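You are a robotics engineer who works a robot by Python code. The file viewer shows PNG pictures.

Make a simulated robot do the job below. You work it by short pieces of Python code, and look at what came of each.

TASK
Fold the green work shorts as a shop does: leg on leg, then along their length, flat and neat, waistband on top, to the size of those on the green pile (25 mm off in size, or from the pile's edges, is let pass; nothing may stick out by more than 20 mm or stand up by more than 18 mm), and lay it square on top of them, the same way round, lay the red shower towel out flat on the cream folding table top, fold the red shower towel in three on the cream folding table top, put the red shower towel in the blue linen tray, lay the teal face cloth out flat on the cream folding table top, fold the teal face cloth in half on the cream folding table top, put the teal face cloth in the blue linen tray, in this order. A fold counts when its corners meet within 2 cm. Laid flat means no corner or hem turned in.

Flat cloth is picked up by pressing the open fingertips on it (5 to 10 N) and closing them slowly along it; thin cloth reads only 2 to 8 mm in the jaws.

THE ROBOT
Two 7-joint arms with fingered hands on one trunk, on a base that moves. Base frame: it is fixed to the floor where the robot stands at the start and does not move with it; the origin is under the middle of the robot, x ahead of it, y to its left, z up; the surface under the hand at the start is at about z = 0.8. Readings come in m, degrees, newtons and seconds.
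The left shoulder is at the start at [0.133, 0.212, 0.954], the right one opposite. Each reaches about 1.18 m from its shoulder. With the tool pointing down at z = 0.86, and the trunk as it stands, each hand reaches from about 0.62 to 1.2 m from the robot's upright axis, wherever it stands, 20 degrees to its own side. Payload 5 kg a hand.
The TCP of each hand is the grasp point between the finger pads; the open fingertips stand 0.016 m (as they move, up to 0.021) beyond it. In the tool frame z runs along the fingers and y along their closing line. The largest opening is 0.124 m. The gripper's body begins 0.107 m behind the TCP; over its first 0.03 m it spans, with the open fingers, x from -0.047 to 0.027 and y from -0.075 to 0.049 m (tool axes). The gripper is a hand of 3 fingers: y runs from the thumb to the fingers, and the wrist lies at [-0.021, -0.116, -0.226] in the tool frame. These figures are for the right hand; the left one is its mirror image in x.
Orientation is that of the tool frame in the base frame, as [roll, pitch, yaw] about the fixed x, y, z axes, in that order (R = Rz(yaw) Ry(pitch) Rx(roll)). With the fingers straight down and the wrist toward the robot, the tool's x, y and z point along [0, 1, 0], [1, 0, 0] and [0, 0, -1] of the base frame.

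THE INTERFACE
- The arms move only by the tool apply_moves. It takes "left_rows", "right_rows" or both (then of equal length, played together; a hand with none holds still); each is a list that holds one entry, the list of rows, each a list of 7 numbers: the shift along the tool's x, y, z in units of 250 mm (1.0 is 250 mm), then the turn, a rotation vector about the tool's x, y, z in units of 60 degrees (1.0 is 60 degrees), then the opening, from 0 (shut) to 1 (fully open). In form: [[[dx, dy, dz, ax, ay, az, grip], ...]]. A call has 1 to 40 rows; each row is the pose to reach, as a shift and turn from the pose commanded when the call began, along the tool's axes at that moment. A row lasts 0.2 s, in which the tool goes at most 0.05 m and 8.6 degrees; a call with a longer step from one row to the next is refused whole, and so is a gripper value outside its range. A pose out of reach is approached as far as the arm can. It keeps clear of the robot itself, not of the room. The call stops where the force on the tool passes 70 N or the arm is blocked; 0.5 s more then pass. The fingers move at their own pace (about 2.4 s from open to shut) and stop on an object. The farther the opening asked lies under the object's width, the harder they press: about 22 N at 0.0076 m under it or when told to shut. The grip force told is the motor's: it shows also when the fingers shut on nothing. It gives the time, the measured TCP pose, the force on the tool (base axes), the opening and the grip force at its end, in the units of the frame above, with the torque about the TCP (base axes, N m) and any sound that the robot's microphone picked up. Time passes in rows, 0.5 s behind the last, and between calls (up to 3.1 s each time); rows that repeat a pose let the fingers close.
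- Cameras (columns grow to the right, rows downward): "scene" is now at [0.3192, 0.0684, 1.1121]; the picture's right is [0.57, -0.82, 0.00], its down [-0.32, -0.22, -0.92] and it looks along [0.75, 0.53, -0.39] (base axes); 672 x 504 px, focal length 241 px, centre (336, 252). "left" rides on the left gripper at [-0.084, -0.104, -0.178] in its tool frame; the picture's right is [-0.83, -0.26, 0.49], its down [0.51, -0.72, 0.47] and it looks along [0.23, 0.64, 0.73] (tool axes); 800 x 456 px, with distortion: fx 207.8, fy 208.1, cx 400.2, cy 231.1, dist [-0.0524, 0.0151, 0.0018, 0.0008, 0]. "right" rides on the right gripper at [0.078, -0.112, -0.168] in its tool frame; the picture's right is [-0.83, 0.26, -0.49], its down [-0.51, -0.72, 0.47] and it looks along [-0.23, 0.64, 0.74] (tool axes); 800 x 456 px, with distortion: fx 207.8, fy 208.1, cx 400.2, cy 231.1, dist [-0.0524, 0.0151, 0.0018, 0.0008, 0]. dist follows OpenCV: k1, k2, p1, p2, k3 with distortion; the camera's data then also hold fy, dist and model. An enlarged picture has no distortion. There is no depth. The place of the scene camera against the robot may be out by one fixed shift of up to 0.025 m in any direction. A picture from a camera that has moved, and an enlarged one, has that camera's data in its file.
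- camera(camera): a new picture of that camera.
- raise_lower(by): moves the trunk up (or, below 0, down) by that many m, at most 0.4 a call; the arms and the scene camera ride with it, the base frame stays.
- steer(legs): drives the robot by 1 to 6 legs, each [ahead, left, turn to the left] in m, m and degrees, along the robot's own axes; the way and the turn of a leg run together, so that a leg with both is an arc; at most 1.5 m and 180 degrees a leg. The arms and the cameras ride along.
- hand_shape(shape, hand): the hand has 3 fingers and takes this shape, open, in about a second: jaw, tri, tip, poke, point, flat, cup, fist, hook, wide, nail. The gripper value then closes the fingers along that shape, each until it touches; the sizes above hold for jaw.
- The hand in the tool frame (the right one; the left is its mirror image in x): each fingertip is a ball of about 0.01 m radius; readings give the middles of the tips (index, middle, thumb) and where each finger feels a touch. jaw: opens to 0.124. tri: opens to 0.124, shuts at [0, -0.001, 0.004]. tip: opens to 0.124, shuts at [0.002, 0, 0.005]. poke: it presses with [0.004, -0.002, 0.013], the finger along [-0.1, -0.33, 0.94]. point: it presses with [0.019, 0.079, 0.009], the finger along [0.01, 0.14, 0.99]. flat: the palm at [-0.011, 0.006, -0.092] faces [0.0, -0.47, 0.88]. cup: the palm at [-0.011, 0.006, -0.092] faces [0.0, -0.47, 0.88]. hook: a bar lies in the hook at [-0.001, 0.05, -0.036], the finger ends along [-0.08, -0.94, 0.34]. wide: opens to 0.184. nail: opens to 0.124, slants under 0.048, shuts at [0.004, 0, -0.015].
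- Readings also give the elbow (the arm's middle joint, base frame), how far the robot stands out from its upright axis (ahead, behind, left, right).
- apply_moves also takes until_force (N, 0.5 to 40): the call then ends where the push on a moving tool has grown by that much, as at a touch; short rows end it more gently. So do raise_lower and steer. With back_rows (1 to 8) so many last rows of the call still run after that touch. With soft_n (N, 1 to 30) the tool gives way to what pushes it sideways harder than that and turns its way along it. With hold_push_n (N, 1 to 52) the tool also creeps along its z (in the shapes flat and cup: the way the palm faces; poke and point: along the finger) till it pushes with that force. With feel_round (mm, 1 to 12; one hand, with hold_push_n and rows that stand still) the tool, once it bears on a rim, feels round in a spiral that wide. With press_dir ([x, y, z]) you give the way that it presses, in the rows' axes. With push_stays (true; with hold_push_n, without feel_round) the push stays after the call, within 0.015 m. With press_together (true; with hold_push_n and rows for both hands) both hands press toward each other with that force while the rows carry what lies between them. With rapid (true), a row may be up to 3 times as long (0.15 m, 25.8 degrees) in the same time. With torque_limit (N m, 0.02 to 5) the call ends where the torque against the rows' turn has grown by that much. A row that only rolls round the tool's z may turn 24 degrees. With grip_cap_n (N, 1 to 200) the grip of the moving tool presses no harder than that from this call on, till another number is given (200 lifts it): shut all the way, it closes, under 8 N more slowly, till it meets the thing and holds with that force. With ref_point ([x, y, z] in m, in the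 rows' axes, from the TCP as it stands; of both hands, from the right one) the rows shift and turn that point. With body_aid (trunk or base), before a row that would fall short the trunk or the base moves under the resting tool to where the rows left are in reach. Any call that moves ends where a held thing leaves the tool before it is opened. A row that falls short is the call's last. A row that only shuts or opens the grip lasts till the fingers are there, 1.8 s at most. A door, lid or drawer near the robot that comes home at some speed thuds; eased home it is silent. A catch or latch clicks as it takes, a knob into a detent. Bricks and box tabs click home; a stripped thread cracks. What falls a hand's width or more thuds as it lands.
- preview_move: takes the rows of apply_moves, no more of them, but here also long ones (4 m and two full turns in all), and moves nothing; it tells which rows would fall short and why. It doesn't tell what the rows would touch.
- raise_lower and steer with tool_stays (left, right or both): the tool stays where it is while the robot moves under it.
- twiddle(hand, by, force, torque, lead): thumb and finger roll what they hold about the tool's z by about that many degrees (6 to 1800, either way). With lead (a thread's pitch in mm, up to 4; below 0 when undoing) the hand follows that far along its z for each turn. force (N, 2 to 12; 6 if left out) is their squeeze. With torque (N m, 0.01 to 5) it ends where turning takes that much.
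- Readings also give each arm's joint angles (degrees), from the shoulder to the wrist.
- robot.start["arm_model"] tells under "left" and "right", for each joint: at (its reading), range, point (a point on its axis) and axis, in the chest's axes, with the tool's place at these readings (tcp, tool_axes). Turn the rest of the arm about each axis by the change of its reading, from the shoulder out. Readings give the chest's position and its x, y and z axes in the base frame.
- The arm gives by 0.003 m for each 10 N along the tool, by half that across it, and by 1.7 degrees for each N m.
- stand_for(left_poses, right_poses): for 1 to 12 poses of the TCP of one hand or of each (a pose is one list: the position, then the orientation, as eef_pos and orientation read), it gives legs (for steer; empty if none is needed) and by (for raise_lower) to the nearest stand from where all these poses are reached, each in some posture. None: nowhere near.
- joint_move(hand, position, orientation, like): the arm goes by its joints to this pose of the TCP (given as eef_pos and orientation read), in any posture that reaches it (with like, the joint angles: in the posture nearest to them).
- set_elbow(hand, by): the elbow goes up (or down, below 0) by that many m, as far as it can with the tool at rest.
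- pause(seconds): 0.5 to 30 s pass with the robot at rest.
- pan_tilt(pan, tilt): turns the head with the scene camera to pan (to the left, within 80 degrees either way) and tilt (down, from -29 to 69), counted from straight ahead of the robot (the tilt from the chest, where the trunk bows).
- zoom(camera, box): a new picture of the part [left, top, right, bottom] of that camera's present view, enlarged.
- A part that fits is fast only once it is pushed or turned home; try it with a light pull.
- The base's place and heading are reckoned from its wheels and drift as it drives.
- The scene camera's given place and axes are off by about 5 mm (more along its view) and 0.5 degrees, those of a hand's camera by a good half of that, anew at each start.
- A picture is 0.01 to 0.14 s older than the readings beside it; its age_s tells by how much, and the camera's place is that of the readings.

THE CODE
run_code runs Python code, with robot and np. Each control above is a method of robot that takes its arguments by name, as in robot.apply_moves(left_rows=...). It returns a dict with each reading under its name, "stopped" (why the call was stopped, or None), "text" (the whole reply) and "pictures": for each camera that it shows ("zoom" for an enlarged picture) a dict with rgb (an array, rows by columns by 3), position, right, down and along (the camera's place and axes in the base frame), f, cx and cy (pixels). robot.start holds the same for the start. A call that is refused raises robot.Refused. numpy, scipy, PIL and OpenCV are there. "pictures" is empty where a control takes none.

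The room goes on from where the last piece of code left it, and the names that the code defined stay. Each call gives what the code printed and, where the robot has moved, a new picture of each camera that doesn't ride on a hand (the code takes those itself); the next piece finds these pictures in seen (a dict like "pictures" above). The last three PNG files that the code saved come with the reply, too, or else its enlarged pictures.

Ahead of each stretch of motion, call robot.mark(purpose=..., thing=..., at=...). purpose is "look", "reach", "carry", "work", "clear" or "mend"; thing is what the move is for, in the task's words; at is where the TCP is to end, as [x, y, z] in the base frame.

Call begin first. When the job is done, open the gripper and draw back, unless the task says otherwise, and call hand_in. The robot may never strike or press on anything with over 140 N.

Request:
begin()

```text
The code runs in /workdir/runs/start0.
t: 0.0
left_eef_pos: [0.484, 0.6241, 1.1167]
left_orientation: [179.8, 0.0, 90.0]
left_force: [0.0, 0.0, 0.0]
left_wrist_torque: [0.0, 0.0, 0.0]
left_finger_gap: 0.1236
left_finger_force: 0.0
left_shape: jaw
left_fingertips: [[-0.0088, 0.0711, 0.0041], [0.0163, 0.0702, 0.0049], [0.0002, -0.0713, 0.0018]]
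left_joint angles: [40.5, 86.8, 62.5, 103.4, 93.0, -113.0, 11.5]
left_elbow: [0.1498, 0.6911, 0.959]
right_eef_pos: [0.6922, 0.0476, 1.1404]
right_orientation: [-179.7, -0.2, 90.0]
right_force: [0.0, 0.0, 0.0]
right_wrist_torque: [0.0, 0.0, 0.0]
right_finger_gap: 0.1236
right_finger_force: 0.0
right_shape: jaw
right_fingertips: [[0.0091, 0.0716, 0.004], [-0.0156, 0.0718, 0.0052], [0.0004, -0.0725, 0.0023]]
right_joint angles: [157.2, 22.3, -66.4, 99.3, -98.7, 110.0, -106.7]
right_elbow: [0.541, -0.3632, 1.155]
trunk travel left (down, up): [-0.15, 0.413]
robot x, y, heading: [-0.0011, -0.0036, -0.0]
stands out: [0.79, 0.31, 0.77, 0.45]
chest position: [0.1184, 0.0, 0.9675]
chest axes: [[0.734, 0.0, -0.6791], [0.0, 1.0, 0.0], [0.6791, 0.0, 0.734]]
head pan, tilt: [35.1, 22.9]
at 0 s; pictures: scene
```

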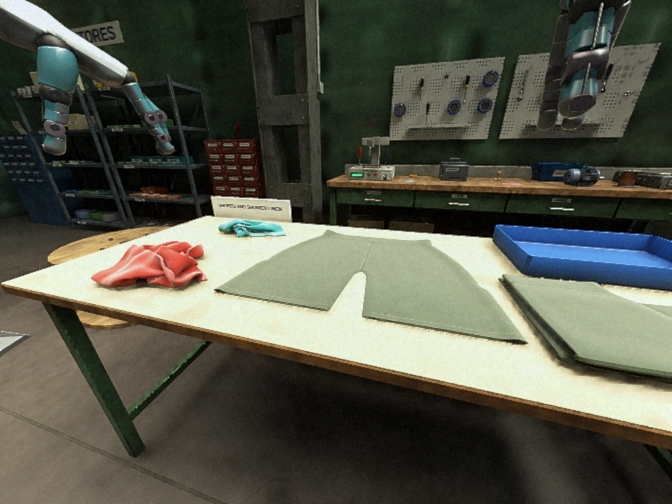

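```python
import json
s=robot.start
for k,v in s.items():
    if k not in('pictures','text'): print(k, v)
for k,v in s['pictures'].items():
    print(k,{a:b for a,b in v.items() if a!='rgb'})
from PIL import Image
for c in ['left','right']:
    r=robot.camera(camera=c)
    p=r['pictures'][c]
    print({a:b for a,b in p.items() if a!='rgb'})
    Image.fromarray(p['rgb']).save(c+'.png')
print([m for m in dir(robot) if not m.startswith('_')])
```

```text
stopped None
t 0.0
left_eef_pos [0.484, 0.6241, 1.1167]
left_orientation [179.8, 0.0, 90.0]
left_force [0.0, 0.0, 0.0]
left_wrist_torque [0.0, 0.0, 0.0]
left_finger_gap 0.1236
left_finger_force 0.0
left_shape jaw
left_fingertips [[-0.0088, 0.0711, 0.0041], [0.0163, 0.0702, 0.0049], [0.0002, -0.0713, 0.0018]]
left_joint angles [40.5, 86.8, 62.5, 103.4, 93.0, -113.0, 11.5]
left_elbow [0.1498, 0.6911, 0.959]
right_eef_pos [0.6922, 0.0476, 1.1404]
right_orientation [-179.7, -0.2, 90.0]
right_force [0.0, 0.0, 0.0]
right_wrist_torque [0.0, 0.0, 0.0]
right_finger_gap 0.1236
right_finger_force 0.0
right_shape jaw
right_fingertips [[0.0091, 0.0716, 0.004], [-0.0156, 0.0718, 0.0052], [0.0004, -0.0725, 0.0023]]
right_joint angles [157.2, 22.3, -66.4, 99.3, -98.7, 110.0, -106.7]
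right_elbow [0.541, -0.3632, 1.155]
trunk travel left (down, up) [-0.15, 0.413]
robot x, y, heading [-0.0011, -0.0036, -0.0]
stands out [0.79, 0.31, 0.77, 0.45]
chest position [0.1184, 0.0, 0.9675]
chest axes [[0.734, 0.0, -0.6791], [0.0, 1.0, 0.0], [0.6791, 0.0, 0.734]]
head pan, tilt [35.1, 22.9]
arm_model {'left': {'at': [40.54, 86.84, 62.46, 103.39, 93.03, -112.96, 11.53], 'range': [[-66.0, 170.0], [-23.0, 147.0], [-147.0, 147.0], [2.0, 144.0], [-164.0, 164.0], [-115.0, 115.0], [-172.0, 172.0]], 'point': [[0.02, 0.1279, 0.0], [0.02, 0.2117, 0.0], [0.0251, 0.355, -0.006], [0.0291, 0.6912, 0.0149], [-0.0035, 0.7005, 0.1567], [-0.0714, 0.6453, 0.444], [-0.0173, 0.6454, 0.4344]], 'axis': [[0.0, -1.0, 0.0], [0.76, 0.0, 0.65], [-0.0358, -0.9985, 0.0419], [0.9739, -0.0255, 0.2255], [0.2263, 0.1837, -0.9566], [-0.0344, -0.9799, -0.1963], [-0.9846, -0.0005, 0.1749]], 'slides': [False, False, False, False, False, False, False], 'tcp': [0.1669, 0.6241, 0.3577], 'tool_axes': [[-0.0006, 1.0, -0.0004], [0.7322, 0.0007, 0.6811], [0.6811, 0.0001, -0.7322]]}, 'right': {'at': [157.22, 22.26, -66.39, 99.28, -98.71, 110.04, -106.73], 'range': [[-66.0, 170.0], [-23.0, 147.0], [-147.0, 147.0], [2.0, 144.0], [-164.0, 164.0], [-115.0, 115.0], [-172.0, 172.0]], 'point': [[0.02, -0.128, 0.0], [0.02, -0.2117, 0.0], [0.0714, -0.2661, 0.1225], [0.183, -0.3625, 0.4253], [0.1534, -0.2442, 0.5051], [0.0665, 0.0255, 0.6046], [0.1205, 0.0256, 0.5946]], 'axis': [[0.0, -1.0, 0.0], [0.922, 0.0, -0.3872], [0.3583, -0.3789, 0.8533], [-0.9036, -0.3706, 0.2149], [-0.2895, 0.898, 0.3314], [-0.1753, 0.2906, -0.9406], [0.9832, 0.0026, -0.1824]], 'slides': [False, False, False, False, False, False, False], 'tcp': [0.3041, 0.0476, 0.5166], 'tool_axes': [[-0.002, 1.0, 0.0034], [0.7374, -0.0008, 0.6755], [0.6755,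 0.0039, -0.7374]]}}
scene {'position': array([0.3192, 0.0684, 1.1121]), 'right': array([ 0.5746, -0.8184,  0.    ]), 'down': array([-0.3185, -0.2236, -0.9212]), 'along': array([ 0.7539,  0.5293, -0.3892]), 'f': 240.7, 'cx': 336.0, 'cy': 252.0, 'age_s': 0.115}
right {'position': array([0.5809, 0.1239, 1.3098]), 'right': array([ 0.2673, -0.8331,  0.4843]), 'down': array([-0.7268, -0.5043, -0.4663]), 'along': array([ 0.6327, -0.2274, -0.7404]), 'f': 207.8, 'cx': 400.2, 'cy': 231.1, 'fy': 208.1, 'dist': array([-0.0524,  0.0151,  0.0018,  0.0008,  0.    ]), 'model': 'radial', 'age_s': 0.126}
left {'position': array([0.3794, 0.5399, 1.294 ]), 'right': array([-0.2618, -0.8299, -0.4928]), 'down': array([-0.7185,  0.5085, -0.4745]), 'along': array([ 0.6443,  0.2298, -0.7294]), 'f': 207.8, 'cx': 400.2, 'cy': 231.1, 'fy': 208.1, 'dist': array([-0.0524,  0.0151,  0.0018,  0.0008,  0.    ]), 'model': 'radial', 'age_s': 0.13}
{'position': array([0.3794, 0.5399, 1.294 ]), 'right': array([-0.2618, -0.8299, -0.4928]), 'down': array([-0.7185,  0.5085, -0.4745]), 'along': array([ 0.6443,  0.2298, -0.7294]), 'f': 207.8, 'cx': 400.2, 'cy': 231.1, 'fy': 208.1, 'dist': array([-0.0524,  0.0151,  0.0018,  0.0008,  0.    ]), 'model': 'radial', 'age_s': 0.13}
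{'position': array([0.5809, 0.1239, 1.3098]), 'right': array([ 0.2673, -0.8331,  0.4843]), 'down': array([-0.7268, -0.5043, -0.4663]), 'along': array([ 0.6327, -0.2274, -0.7404]), 'f': 207.8, 'cx': 400.2, 'cy': 231.1, 'fy': 208.1, 'dist': array([-0.0524,  0.0151,  0.0018,  0.0008,  0.    ]), 'model': 'radial', 'age_s': 0.126}
['Refused', 'start']
at 0 s; pictures: left.png, right.png
```

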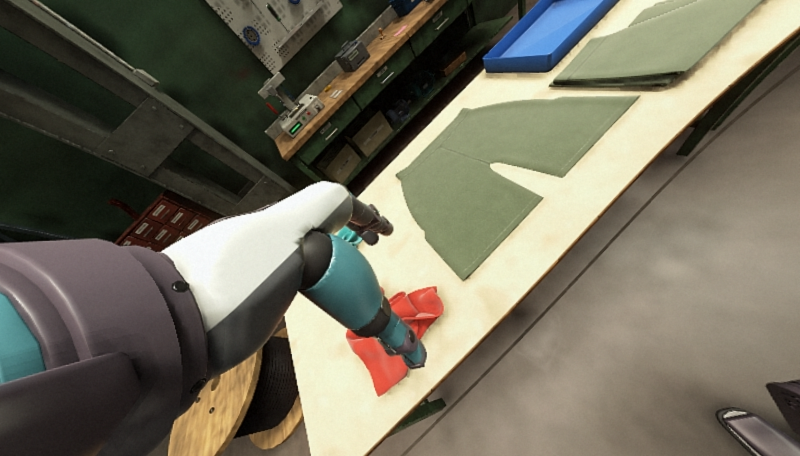

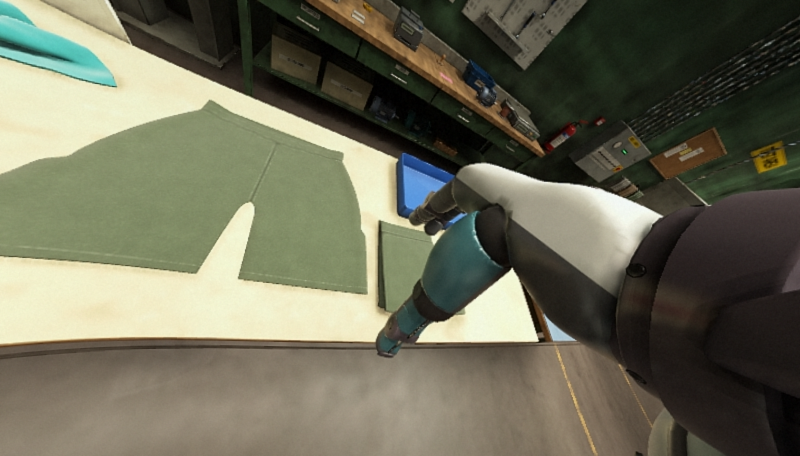

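```python
import cv2
from scipy.spatial.transform import Rotation as Rot
np.set_printoptions(precision=4,suppress=True,linewidth=150)
def ray(p,u,v):
    if p.get('dist') is not None:
        K=np.array([[p['f'],0,p['cx']],[0,p.get('fy',p['f']),p['cy']],[0,0,1]])
        x,y=cv2.undistortPointsIter(np.array([[[u,v]]],float),K,np.array(p['dist'],float),None,None,(3,100,1e-9))[0,0]
    else:
        x=(u-p['cx'])/p['f']; y=(v-p['cy'])/p['f']
    d=np.array(p['along'])+x*np.array(p['right'])+y*np.array(p['down'])
    return np.array(p['position'],float),d/np.linalg.norm(d)
def hit(p,u,v,z):
    o,d=ray(p,u,v); return o+d*(z-o[2])/d[2]
def proj(p,P):
    P=np.asarray(P,float); Q=P-np.array(p['position'])
    X=Q@np.array(p['right']);Y=Q@np.array(p['down']);Z=Q@np.array(p['along'])
    Z=np.where(Z<1e-3,np.nan,Z)
    x=X/Z;y=Y/Z
    if p.get('dist') is not None:
        k1,k2,p1,p2,k3=p['dist'];r2=x*x+y*y
        r2=np.where(r2>9,np.nan,r2)
        g=1+k1*r2+k2*r2**2+k3*r2**3
        x,y=x*g+2*p1*x*y+p2*(r2+2*x*x), y*g+p1*(r2+2*y*y)+2*p2*x*y
    return np.stack([p['f']*x+p['cx'],p.get('fy',p['f'])*y+p['cy']],-1)
def tri(obs):
    A=np.zeros((3,3));b=np.zeros(3)
    R=[ray(*o) for o in obs]
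    for o,d in R:
        M=np.eye(3)-np.outer(d,d);A+=M;b+=M@o
    X=np.linalg.solve(A,b)
    return X,[round(float(np.linalg.norm(np.cross(X-o,d))),4) for o,d in R]
def ortho(p,z,xr,yr,s=1000,grid=0.1,name=None):
    H=int((xr[1]-xr[0])*s);W=int((yr[1]-yr[0])*s)
    xs=xr[1]-np.arange(H)/s; ys=yr[1]-np.arange(W)/s
    X,Y=np.meshgrid(xs,ys,indexing='ij')
    uv=proj(p,np.stack([X,Y,np.full_like(X,z)],-1))
    uv=np.nan_to_num(uv,nan=-10).astype(np.float32)
    im=cv2.remap(np.ascontiguousarray(p['rgb']),uv[...,0],uv[...,1],cv2.INTER_CUBIC)
    if grid:
        im=im.copy()
        ov=im.copy()
        for x in np.arange(np.ceil(xr[0]/grid)*grid,xr[1],grid):
            r=int(round((xr[1]-x)*s));cv2.line(ov,(0,r),(W,r),(0,0,255),1);cv2.putText(im,'%.2f'%x,(2,r-2),0,0.4,(255,0,255),1);cv2.putText(ov,'%.2f'%x,(2,r-2),0,0.4,(255,0,255),1)
        for y in np.arange(np.ceil(yr[0]/grid)*grid,yr[1],grid):
            c=int(round((yr[1]-y)*s));cv2.line(ov,(c,0),(c,H),(0,0,255),1);cv2.putText(im,'%.2f'%y,(c+2,12),0,0.4,(255,0,255),1);cv2.putText(ov,'%.2f'%y,(c+2,12),0,0.4,(255,0,255),1)
        im=cv2.addWeighted(im,0.7,ov,0.3,0)
    if name: Image.fromarray(im).save(name)
    return im
def cam(c): return robot.camera(camera=c)['pictures'][c]
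def zoom(c,box):
    return robot.zoom(camera=c,box=[float(b) for b in box])['pictures']['zoom']
S0=robot.start['pictures']['scene'];L0=cam('left');R0=cam('right')
print(tri([(S0,215,291),(L0,463,280)]))
print(tri([(S0,527,343),(L0,640,96),(R0,367,294)]))
print(tri([(S0,329,310),(L0,543,198),(R0,197,273)]))
print(tri([(S0,362,317),(L0,562,178),(R0,238,279)]))
print(tri([(S0,327,230),(L0,396,174),(R0,210,100)]))
print(tri([(S0,430,240),(L0,464,108),(R0,343,152)]))
ortho(S0,0.8,(0.3,1.4),(-0.7,1.3),600,name='a.png');ortho(L0,0.8,(0.3,1.4),(-0.7,1.3),600,name='b.png');ortho(R0,0.8,(0.3,1.4),(-0.7,1.3),600,name='c.png');
```

```text
(array([0.566 , 0.5897, 0.8036]), [0.0084, 0.0084])
(array([ 0.7801, -0.0125,  0.8   ]), [0.0057, 0.0034, 0.0057])
(array([0.6621, 0.3242, 0.7983]), [0.0032, 0.0037, 0.0016])
(array([0.6847, 0.2579, 0.7966]), [0.003, 0.0047, 0.002])
(array([1.0532, 0.6247, 0.8202]), [0.0028, 0.0051, 0.0035])
(array([1.1851, 0.2647, 0.8115]), [0.0041, 0.0015, 0.0035])
at 0 s; pictures: a.png, b.png, c.png
```

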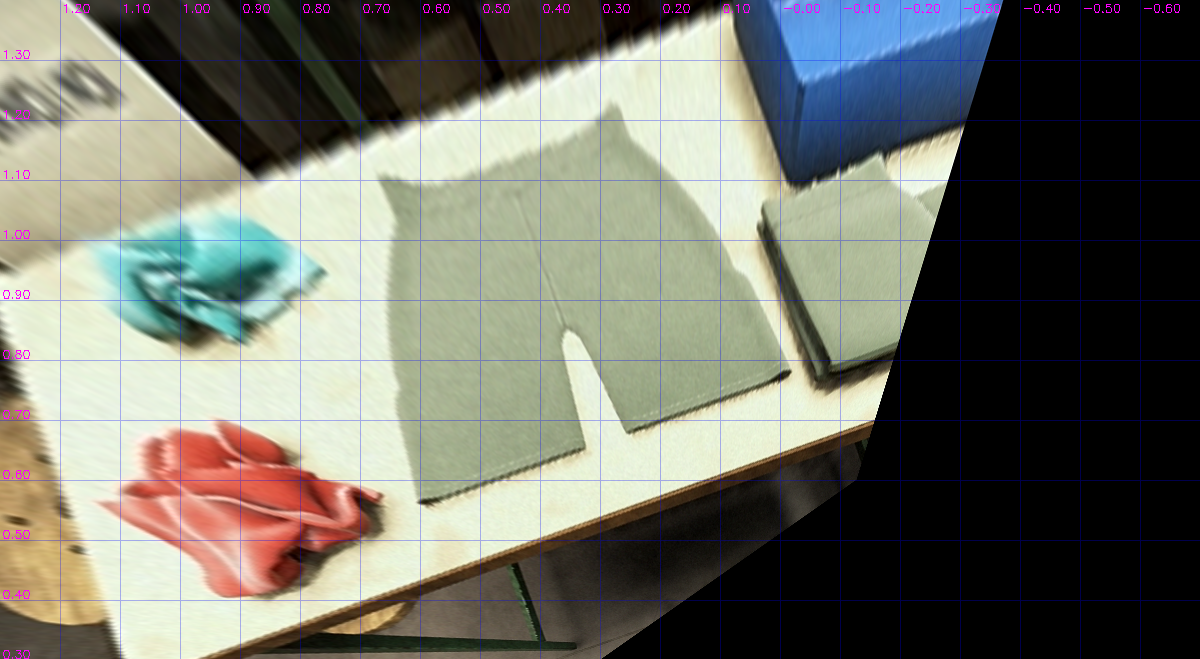

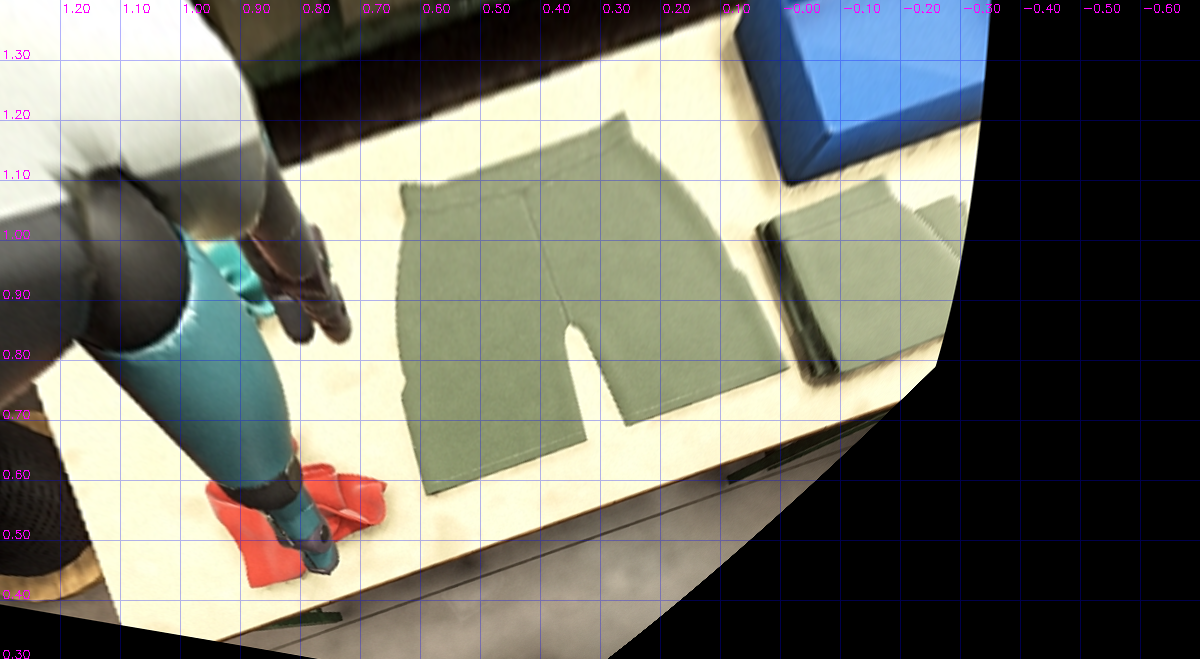

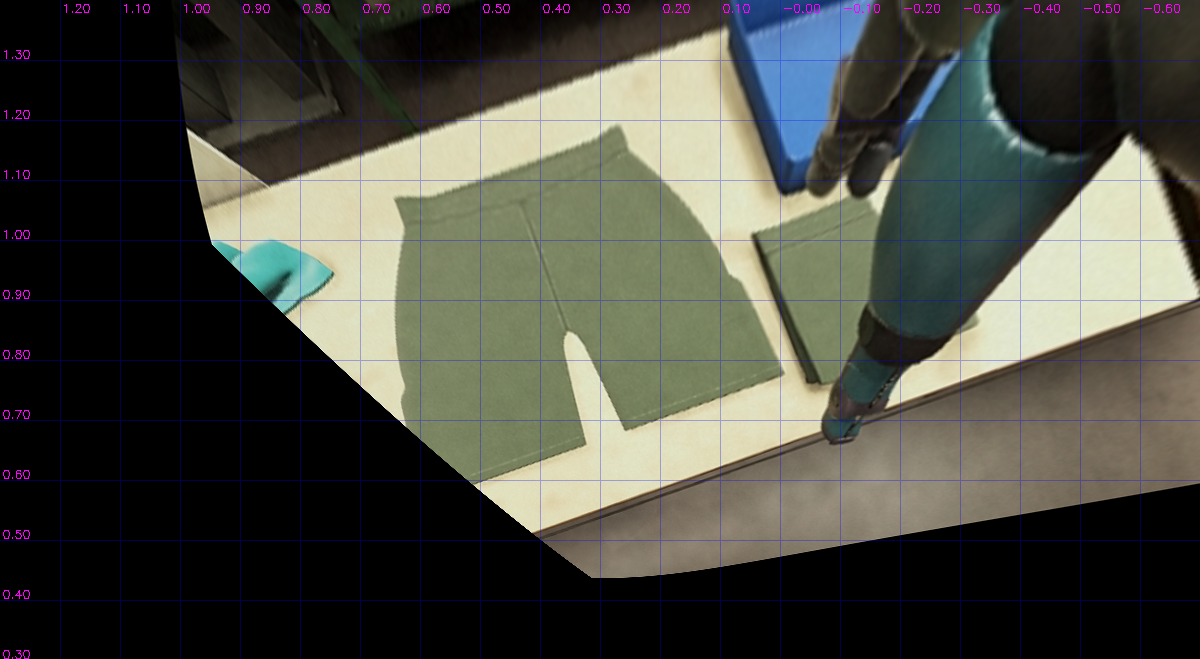

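```python
robot.mark(purpose="look",thing="green pile",at=[0.6922,0.0476,1.1404])
r=robot.pan_tilt(pan=-5,tilt=30)
print(r['text'])
S1=cam('scene');print({a:b for a,b in S1.items() if a!='rgb'})
Z=zoom('scene',[260,130,560,355]);Image.fromarray(Z['rgb']).save('a.png');print(Z['rgb'].shape,{a:b for a,b in Z.items() if a!='rgb'})
Z2=zoom('left',[520,0,790,154]);Image.fromarray(Z2['rgb']).save('b.png')
```

```text
t: 1.5
left_eef_pos: [0.484, 0.6241, 1.1167]
left_orientation: [179.8, 0.0, 90.0]
left_force: [0.0, 0.0, 0.1]
left_wrist_torque: [0.01, 0.01, 0.0]
left_finger_gap: 0.1236
left_finger_force: 0.1
left_shape: jaw
left_fingertips: [[-0.0088, 0.0711, 0.0041], [0.0163, 0.0702, 0.0049], [0.0002, -0.0713, 0.0018]]
left_joint angles: [40.5, 86.8, 62.5, 103.4, 93.0, -113.0, 11.5]
left_elbow: [0.1498, 0.6911, 0.959]
right_eef_pos: [0.6923, 0.0476, 1.1404]
right_orientation: [-179.7, -0.2, 90.0]
right_force: [0.1, 0.2, 0.0]
right_wrist_torque: [-0.02, 0.01, 0.0]
right_finger_gap: 0.1237
right_finger_force: 0.0
right_shape: jaw
right_fingertips: [[0.0091, 0.0716, 0.004], [-0.0156, 0.0718, 0.0052], [0.0004, -0.0725, 0.0023]]
right_joint angles: [157.2, 22.3, -66.4, 99.3, -98.7, 110.0, -106.7]
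right_elbow: [0.541, -0.3632, 1.155]
trunk travel left (down, up): [-0.15, 0.413]
robot x, y, heading: [-0.0011, -0.0036, -0.0]
stands out: [0.79, 0.31, 0.77, 0.45]
chest position: [0.1184, 0.0, 0.9675]
chest axes: [[0.734, 0.0, -0.6791], [0.0, 1.0, 0.0], [0.6791, 0.0, 0.734]]
head pan, tilt: [-5.0, 30.0]
{'position': array([ 0.3366, -0.01  ,  1.0976]), 'right': array([-0.0871, -0.9962,  0.    ]), 'down': array([-0.4985,  0.0436, -0.8658]), 'along': array([ 0.8625, -0.0754, -0.5004]), 'f': 240.7, 'cx': 336.0, 'cy': 252.0, 'age_s': 0.117}
(504, 672, 3) {'position': array([ 0.3366, -0.01  ,  1.0976]), 'right': array([-0.0871, -0.9962,  0.    ]), 'down': array([-0.4985,  0.0436, -0.8658]), 'along': array([ 0.8625, -0.0754, -0.5004]), 'f': 539.2, 'cx': 170.2, 'cy': 273.3, 'age_s': 0.117}
at 1 s; pictures: scene, a.png, b.png
```

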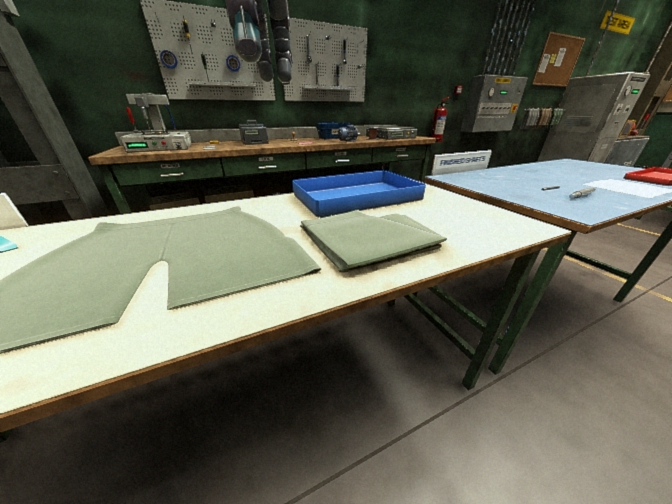

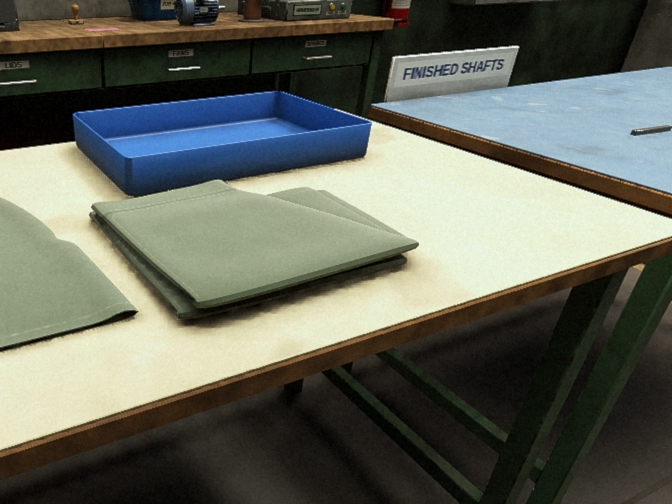

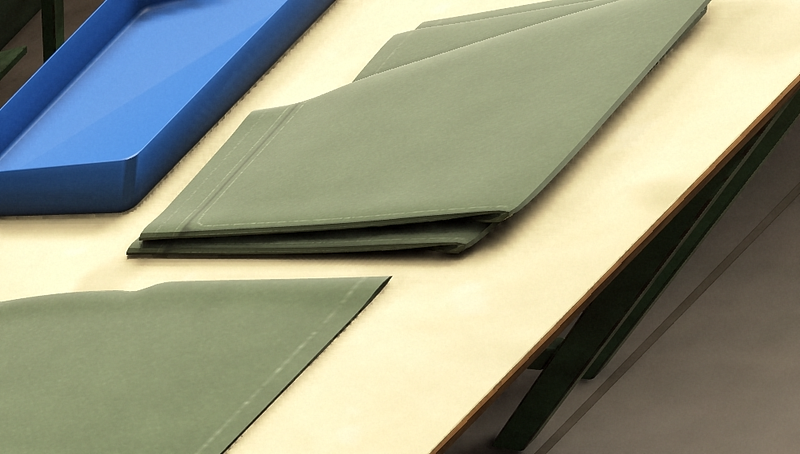

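```python
for uv in [(0,415),(200,351),(400,289),(572,234)]:
    print(hit(S1,*uv,0.8))
a=hit(R0,0,345,0.8);b=hit(R0,537,342,0.8);print(a,b,np.degrees(np.arctan2(b[0]-a[0],a[1]-b[1])))
TH=np.radians(19.5)
def T2B(P):
    P=np.asarray(P,float);c,s=np.cos(TH),np.sin(TH)
    Q=P.copy();Q[...,0]=c*P[...,0]-s*P[...,1];Q[...,1]=s*P[...,0]+c*P[...,1];return Q
def B2T(P):
    P=np.asarray(P,float);c,s=np.cos(TH),np.sin(TH)
    Q=P.copy();Q[...,0]=c*P[...,0]+s*P[...,1];Q[...,1]=-s*P[...,0]+c*P[...,1];return Q
def camT(p):
    q=dict(p)
    for k in['position','right','down','along']: q[k]=B2T(p[k])
    return q
ortho(camT(Z),0.83,(0.6,1.4),(-0.95,-0.2),1200,0.05,name='a.png')
ortho(camT(S0),0.803,(0.55,1.4),(-0.4,0.5),1200,0.05,name='b.png')
ortho(camT(R0),0.803,(0.55,1.4),(-0.6,0.5),1100,0.05,name='c.png');
```

```text
[0.5136 0.3583 0.8   ]
[0.5821 0.1656 0.8   ]
[ 0.6949 -0.1667  0.8   ]
[ 0.8929 -0.731   0.8   ]
[0.512  0.4133 0.8   ] [ 0.8986 -0.6907  0.8   ] 19.30018363485201
at 1 s; pictures: a.png, b.png, c.png
```

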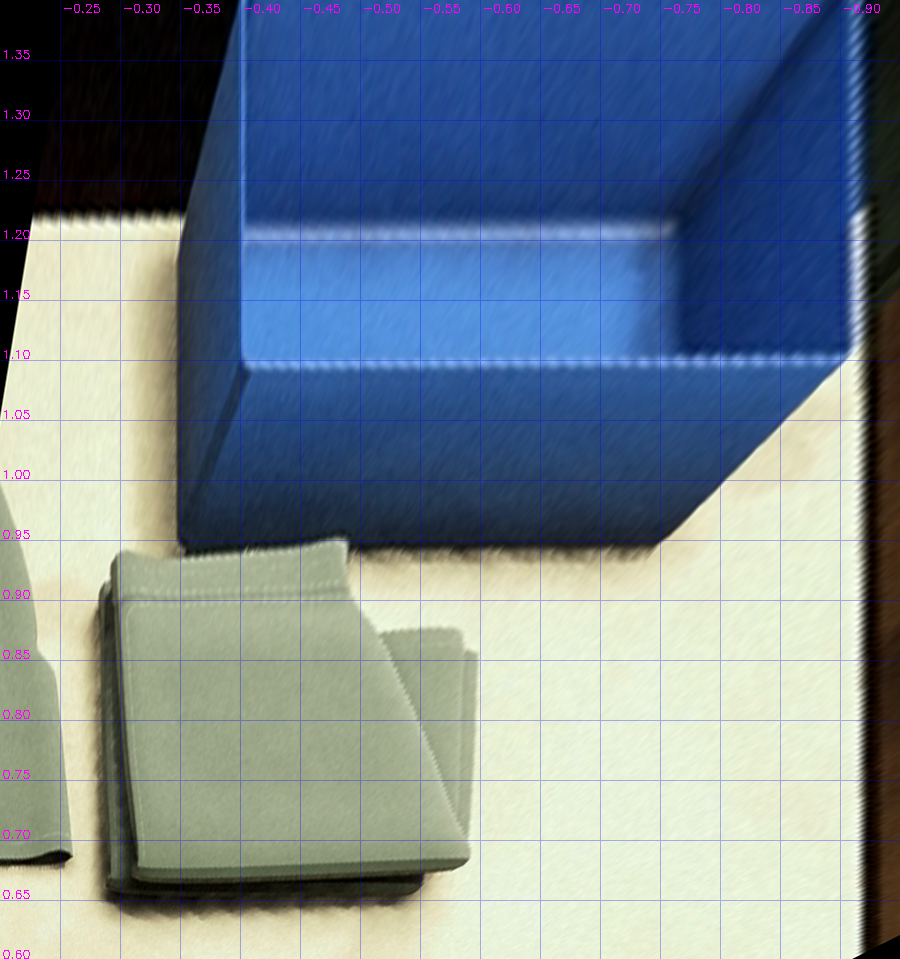

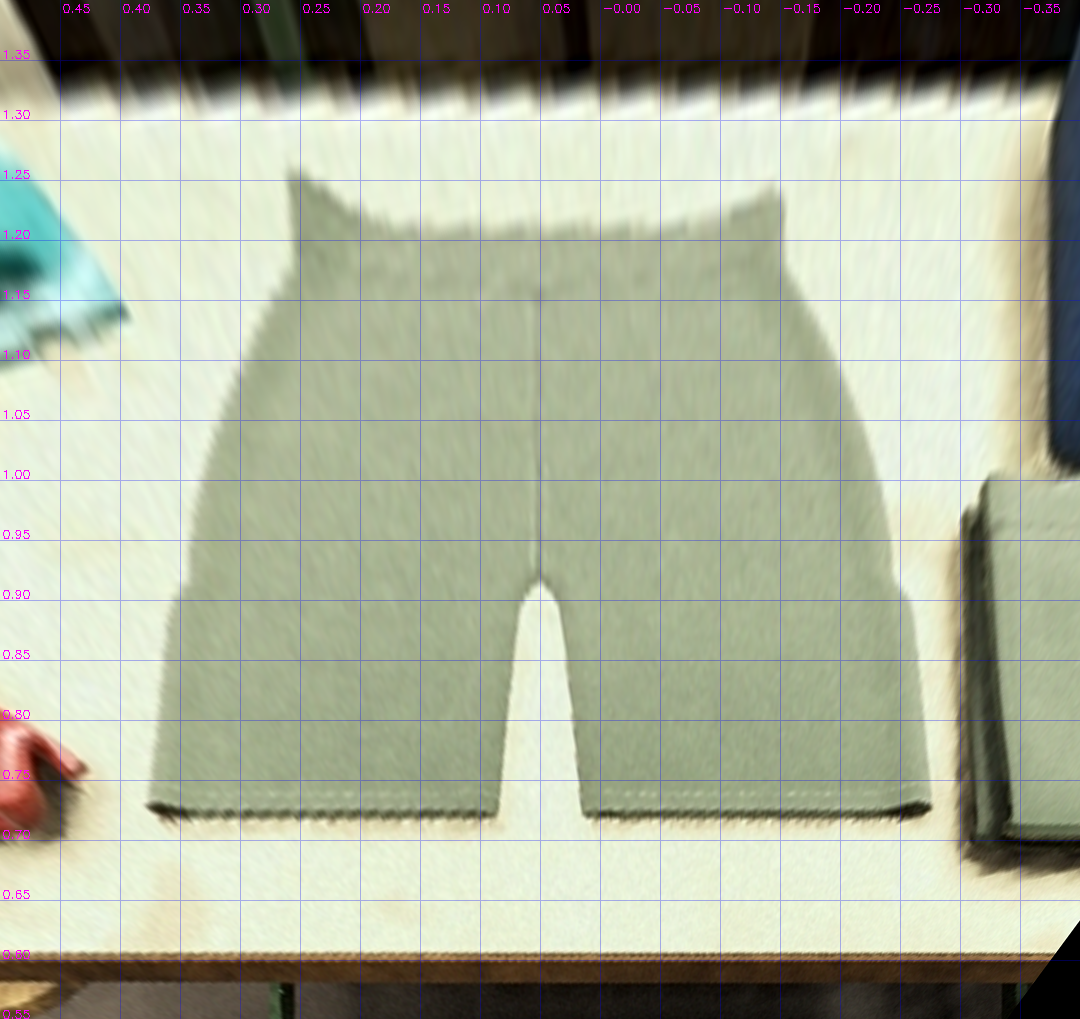

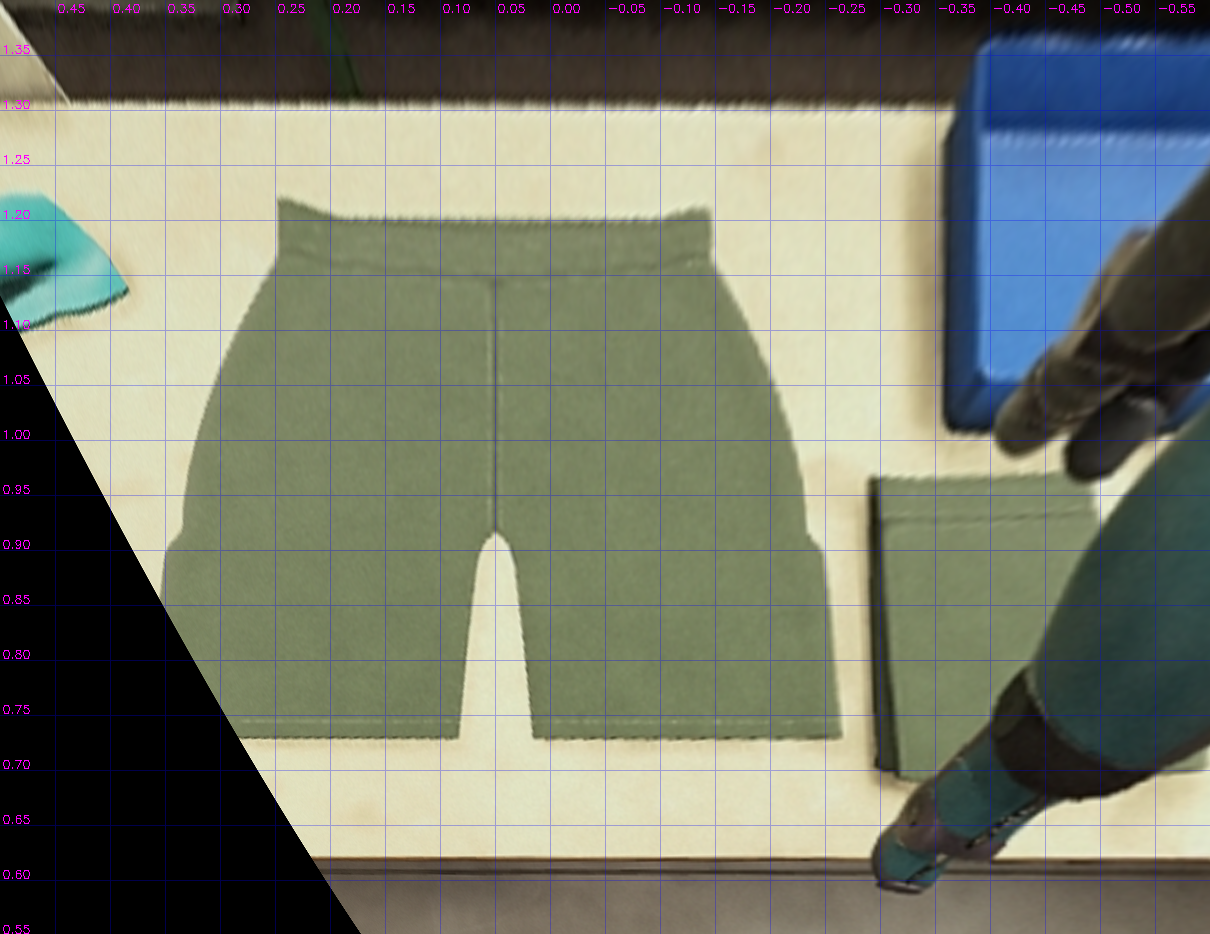

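```python
def Rz(a): return Rot.from_euler('z',a,degrees=True).as_matrix()
def RT(psi,pitch=0,roll=0):
    # tool rotation in table frame. psi: heading of tool y; pitch>0: fingers point forward (wrist back, lower); roll about tool y
    R0=np.array([[0,1,0],[1,0,0],[0,0,-1.]]).T
    return Rz(psi)@Rot.from_euler('y',-pitch,degrees=True).as_matrix()@Rot.from_euler('x',roll,degrees=True).as_matrix()@R0
def poseB(P,R):
    RB=Rz(np.degrees(TH))@R
    return list(map(float,T2B(P)))+list(map(float,Rot.from_matrix(RB).as_euler('xyz',degrees=True)))
print(RT(0,30))
L=[poseB([0.75,0.345,0.815],RT(-90)),poseB([0.75,0.05,1.08],RT(-90)),poseB([0.75,-0.25,0.82],RT(-90))]
R=[poseB([1.17,0.235,0.815],RT(90)),poseB([1.17,0.05,0.98],RT(90)),poseB([1.17,-0.135,0.82],RT(90))]
r=robot.stand_for(left_poses=L,right_poses=R);print(r['text'])
AM=robot.start['arm_model']
def fk(side,q):
    m=AM[side];T=np.eye(4);pts=[]
    for i in range(7):
        a=np.array(m['axis'][i]);p=np.array(m['point'][i])
        pts.append((T@np.r_[p,1])[:3])
        Ri=Rot.from_rotvec(a/np.linalg.norm(a)*np.radians(q[i]-m['at'][i])).as_matrix()
        Ti=np.eye(4);Ti[:3,:3]=Ri;Ti[:3,3]=p-Ri@p
        T=T@Ti
    return (T@np.r_[m['tcp'],1])[:3],T[:3,:3]@np.array(m['tool_axes']).T,np.array(pts)
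for s_ in['left','right']:
    p,R_,pts=fk(s_,[0]*7);print(s_,p,R_,pts,sep='\n')
```

```text
[[ 0.     0.866  0.5  ]
 [ 1.     0.     0.   ]
 [ 0.     0.5   -0.866]]
legs: [[0.375, 0.075, 0.0], [0.0, 0.0, 30.0]]
by: 0.0
left
[-0.0235  0.1904 -1.1698]
[[ 0.0001  0.7986 -0.6019]
 [ 1.     -0.0001  0.0001]
 [ 0.     -0.6019 -0.7986]]
[[ 0.02    0.1279  0.    ]
 [ 0.02    0.2117  0.    ]
 [ 0.02    0.2117 -0.1435]
 [ 0.0558  0.2117 -0.4785]
 [ 0.02    0.2117 -0.6198]
 [ 0.0199  0.2117 -0.9201]
 [ 0.0199  0.2117 -0.9751]]
right
[-0.0231 -0.1904 -1.1697]
[[ 0.      0.7987 -0.6018]
 [ 1.     -0.      0.    ]
 [-0.     -0.6018 -0.7987]]
[[ 0.02   -0.128   0.    ]
 [ 0.02   -0.2117  0.    ]
 [ 0.02   -0.2117 -0.1436]
 [ 0.056  -0.2117 -0.4784]
 [ 0.0201 -0.2118 -0.6197]
 [ 0.0201 -0.2118 -0.92  ]
 [ 0.0201 -0.2118 -0.9749]]
at 1 s; pictures: scene
```

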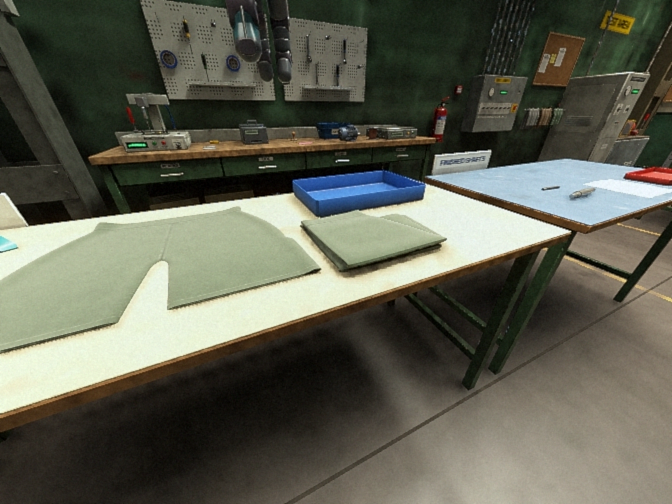

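```python
robot.mark(purpose="reach",thing="green work shorts",at=[0.6922,0.0476,1.1404])
r=robot.raise_lower(by=0.28,tool_stays="both")
print(r['text'])
ST=r
```

```text
t: 6.3
left_eef_pos: [0.4838, 0.624, 1.1158]
left_orientation: [179.9, 0.0, 90.0]
left_force: [0.2, 0.0, 0.1]
left_wrist_torque: [0.03, 0.05, -0.01]
left_finger_gap: 0.1236
left_finger_force: 0.1
left_shape: jaw
left_fingertips: [[-0.0088, 0.0711, 0.0041], [0.0163, 0.0702, 0.0049], [0.0002, -0.0713, 0.0018]]
left_joint angles: [23.1, 58.7, 49.9, 118.2, 71.1, -103.6, 3.1]
left_elbow: [0.0781, 0.6349, 1.006]
right_eef_pos: [0.6924, 0.0476, 1.14]
right_orientation: [-179.6, -0.2, 89.9]
right_force: [0.0, 0.3, 0.0]
right_wrist_torque: [-0.04, 0.01, -0.03]
right_finger_gap: 0.1237
right_finger_force: 0.2
right_shape: jaw
right_fingertips: [[0.0091, 0.0716, 0.004], [-0.0156, 0.0718, 0.0052], [0.0004, -0.0725, 0.0023]]
right_joint angles: [126.8, 28.3, -83.5, 112.2, -114.9, 92.5, -97.9]
right_elbow: [0.505, -0.4069, 1.306]
trunk travel left (down, up): [-0.43, 0.133]
robot x, y, heading: [-0.0011, -0.0036, -0.0]
stands out: [0.79, 0.26, 0.73, 0.48]
chest position: [0.0554, 0.0001, 1.2417]
chest axes: [[0.8852, 0.0, -0.4652], [0.0, 1.0, -0.0001], [0.4652, 0.0001, 0.8852]]
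head pan, tilt: [-5.0, 30.0]
at 6 s; pictures: scene
```

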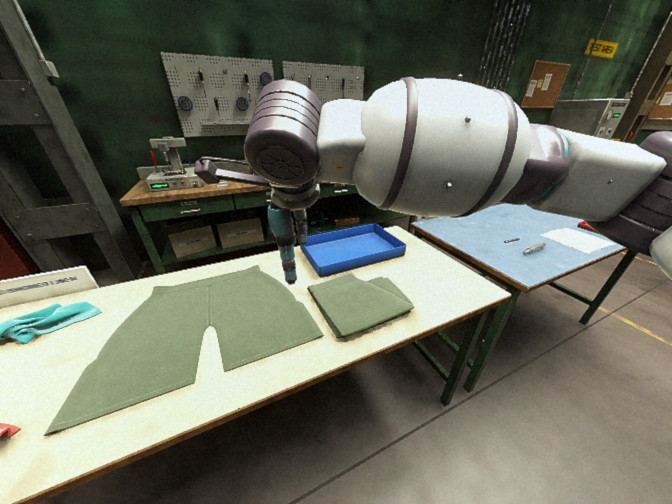

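```python
S2=cam('scene')
Z3=zoom('scene',[295,250,425,347.5]);Image.fromarray(Z3['rgb']).save('a.png')
Z4=zoom('scene',[30,230,340,462]);ortho(camT(Z4),0.803,(0.65,1.3),(-0.35,0.45),1300,0.05,name='b.png')
ortho(camT(Z3),0.825,(0.62,1.05),(-0.7,-0.22),2000,0.05,name='c.png');
print({a:b for a,b in S2.items() if a!='rgb'})
```

```text
{'position': array([ 0.2528, -0.0099,  1.3964]), 'right': array([-0.0872, -0.9962,  0.0001]), 'down': array([-0.4986,  0.0436, -0.8657]), 'along': array([ 0.8624, -0.0755, -0.5005]), 'f': 240.7, 'cx': 336.0, 'cy': 252.0, 'age_s': 0.126}
at 6 s; pictures: a.png, b.png, c.png
```

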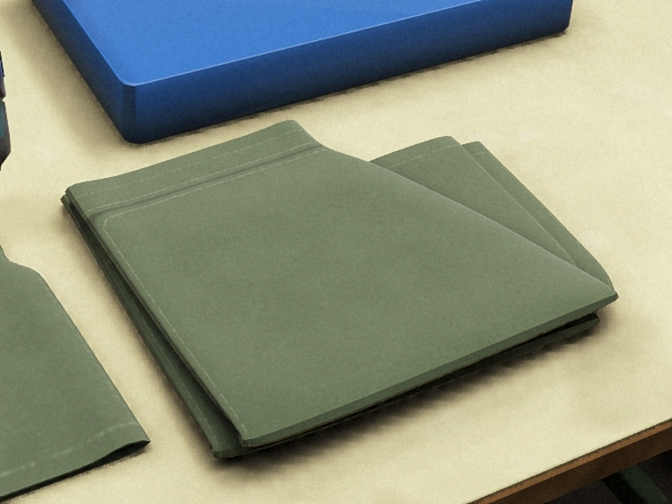

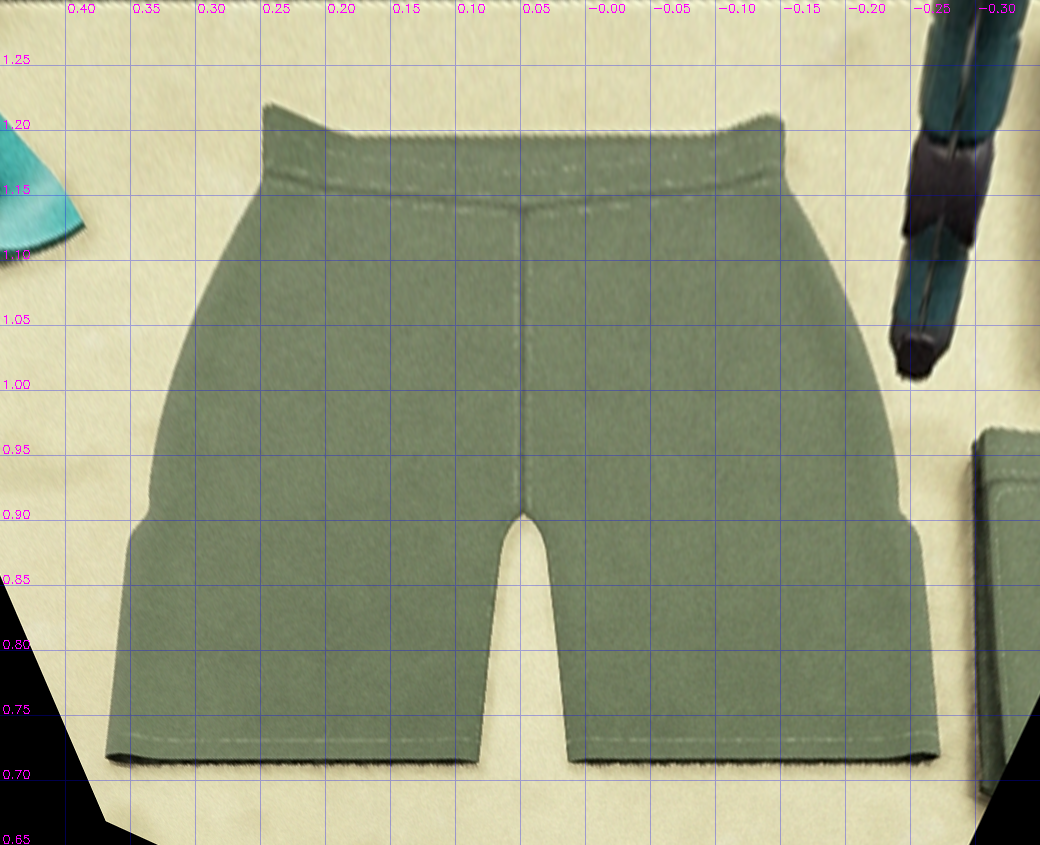

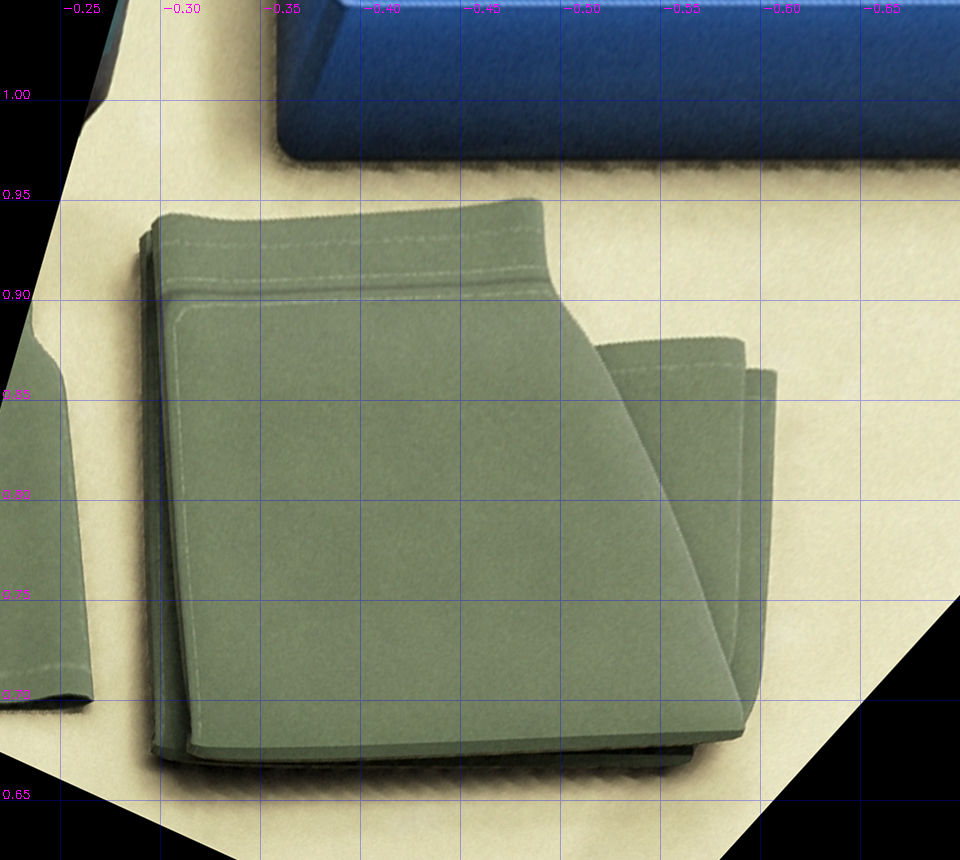

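```python
def triT(obs):
    X,e=tri(obs);return B2T(X),e
print('FL',triT([(Z,93,206),(Z3,66,188),(Z2,140,237)]),triT([(Z,93,206),(Z3,66,188)]))
print('FR',triT([(Z,222,180),(Z3,292,121),(Z2,253,111)]),triT([(Z,222,180),(Z3,292,121)]))
print('NL',triT([(Z,197,306),(Z3,243,446),(Z2,508,218)]),triT([(Z,197,306),(Z3,243,446)]))
print('NR',triT([(Z,418,245),(Z3,618,297)]))
print('bNL',triT([(Z,180,320),(Z3,215,457),(Z2,462,250)]),triT([(Z,180,320),(Z3,215,457)]))
print('hemcorner',triT([(Z,137,313),(Z3,150,442),(Z2,391,277)]),triT([(Z,137,313),(Z3,150,442)]))
print('tray top corner',triT([(Z,127,157),(Z3,128,84),(Z2,133,157)]))
from scipy.optimize import least_squares
def chest_pose(base,cp=None,ca=None):
    # base=(u,v,heading) in table frame
    cp=np.array([0.0565,0,1.2417]) if cp is None else cp
    ca=np.array([[0.8852,0,-0.4652],[0,1,0],[0.4652,0,0.8852]]).T if ca is None else ca
    Rb=Rz(base[2]);return np.array([base[0],base[1],0])+Rb@cp,Rb@ca
def ik(side,P,R,base,q0,w=0.002):
    cp,cR=chest_pose(base);Pc=cR.T@(np.array(P)-cp);Rc=cR.T@R
    rg=np.array(AM[side]['range']);lo=rg[:,0]+2;hi=rg[:,1]-2
    q0=np.clip(q0,lo+.1,hi-.1)
    def f(q):
        p,R_,_=fk(side,q)
        return np.r_[(p-Pc)*10,Rot.from_matrix(R_@Rc.T).as_rotvec()*2,w*np.radians(q-q0)]
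    s=least_squares(f,q0,bounds=(lo,hi),max_nfev=60)
    p,R_,pts=fk(side,s.x)
    return s.x,np.linalg.norm(p-Pc),np.degrees(np.linalg.norm(Rot.from_matrix(R_@Rc.T).as_rotvec())),np.vstack([pts,p])@cR.T+cp
def segd(A,B):
    t=np.linspace(0,1,12)[:,None]
    a=np.vstack([A[i]*(1-t)+A[i+1]*t for i in range(len(A)-1)]);b=np.vstack([B[i]*(1-t)+B[i+1]*t for i in range(len(B)-1)])
    return np.linalg.norm(a[:,None]-b[None],axis=2).min()
qL=np.array(ST['left_joint angles']);qR=np.array(ST['right_joint angles'])
for base in [(0.2,-0.1,10),(0.25,-0.2,20),(0.28,-0.15,20),(0.28,-0.25,30),(0.25,-0.05,20),(0.3,-0.1,30)]:
    print(base);ql=qL;qr=qR
    for (pl,pr) in [([0.74,0.345,0.815],[1.17,0.235,0.815]),([0.74,0.05,1.08],[1.17,0.05,0.98]),([0.74,-0.25,0.82],[1.17,-0.135,0.82])]:
        ql,e1,a1,P1=ik('left',pl,RT(-60),base,ql);qr,e2,a2,P2=ik('right',pr,RT(60),base,qr)
        print('  ',ql.round(),round(e1,3),round(a1),qr.round(),round(e2,3),round(a2),'sep',round(segd(P1[3:],P2[1:]),3))
```

```text
FL (array([ 0.9601, -0.303 ,  0.8149]), [0.0023, 0.0042, 0.0023]) (array([ 0.9397, -0.2976,  0.8261]), [0.0004, 0.0004])
FR (array([ 0.9681, -0.5004,  0.816 ]), [0.0052, 0.0061, 0.0031]) (array([ 0.9355, -0.4831,  0.8344]), [0.0011, 0.0011])
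NL (array([ 0.6909, -0.3211,  0.8133]), [0.0022, 0.0062, 0.0042]) (array([ 0.6695, -0.3106,  0.8316]), [0.0005, 0.0005])
NR (array([ 0.6787, -0.5857,  0.8299]), [0.0007, 0.0007])
bNL (array([ 0.7049, -0.3101,  0.7937]), [0.0005, 0.0059, 0.0056]) (array([ 0.6871, -0.3018,  0.8078]), [0.0, 0.0])
hemcorner (array([ 0.7322, -0.2772,  0.7939]), [0.0013, 0.0062, 0.0054]) (array([ 0.7122, -0.2699,  0.8092]), [0.0011, 0.0011])
tray top corner (array([ 1.0179, -0.3754,  0.8542]), [0.003, 0.0046, 0.0021])
(0.2, -0.1, 10)
   [ 39.  43.  -2. 107.  77. -89. -50.] 0.0 0 [ 113.    0. -115.   44.  -90.   27. -170.] 0.022 13 sep 0.416
   [  73.   23.  -21.  128.   73. -110.   -1.] 0.0 0 [ 126.   23. -110.   70.  -90.   37. -170.] 0.016 13 sep 0.346
   [ 69.  12. -66. 114.  40. -78.  11.] 0.0 0 [ 128.   31. -136.   76.  -90.   13. -170.] 0.017 16 sep 0.304
(0.25, -0.2, 20)
   [ 48.  44. -10.  99.  81. -92. -60.] 0.0 0 [ 112.    5. -110.   45.  -90.   32. -170.] 0.012 7 sep 0.432
   [  74.   28.  -23.  127.   82. -107.   -8.] 0.0 0 [ 124.   30. -105.   73.  -90.   42. -170.] 0.006 5 sep 0.395
   [ 63.  14. -63. 121.  43. -82.   1.] 0.0 0 [ 127.   41. -131.   83.  -90.   19. -170.] 0.008 8 sep 0.365
(0.28, -0.15, 20)
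   [ 42.  39.  -4. 108.  77. -96. -55.] 0.0 0 [ 113.   13. -110.   56.  -90.   33. -170.] 0.004 3 sep 0.439
   [  72.   20.  -22.  132.   78. -113.   -2.] 0.0 0 [ 126.   37. -106.   82.  -90.   43. -170.] 0.004 4 sep 0.405
   [ 61.   9. -67. 122.  37. -84.   5.] 0.0 0 [ 133.   45. -138.   89.  -90.   15. -170.] 0.007 7 sep 0.359
(0.28, -0.25, 30)
   [ 62.  43. -27.  91.  86. -90. -65.] 0.0 0 [ 111.   15. -107.   49.  -90.   35. -170.] 0.004 2 sep 0.441
   [ 80.  30. -33. 123.  88. -99. -14.] 0.0 0 [ 123.   41. -103.   78.  -90.   45. -170.] 0.0 0 sep 0.418
   [ 61.  11. -65. 122.  45. -84.  -6.] 0.0 0 [ 130.   52. -132.   89.  -90.   21. -170.] 0.003 3 sep 0.391
(0.25, -0.05, 20)
   [ 44.  31. -10. 113.  69. -96. -47.] 0.0 0 [ 116.   22. -114.   64.  -90.   29. -170.] 0.006 5 sep 0.436
   [  74.    9.  -31.  129.   68. -113.    3.] 0.0 0 [ 131.   45. -114.   86.  -90.   38. -170.] 0.009 8 sep 0.378
   [ 68.  -1. -75. 111.  36. -80.  12.] 0.0 0 [ 137.   51. -145.   89.  -94.   11. -170.] 0.013 12 sep 0.322
(0.3, -0.1, 30)
   [ 49.  30. -16. 110.  72. -98. -52.] 0.0 0 [ 102.   36.  -87.   73. -108.   44. -168.] 0.0 0 sep 0.444
   [  75.    8.  -33.  131.   73. -113.   -0.] 0.0 0 [ 132.   57. -113.   94.  -90.   42. -170.] 0.002 2 sep 0.413
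   [ 59.  -3. -74. 117.  33. -86.   3.] 0.0 0 [ 141.   66. -145.   98.  -97.   18. -170.] 0.007 7 sep 0.304
at 6 s; pictures: none, as the robot has not moved
```

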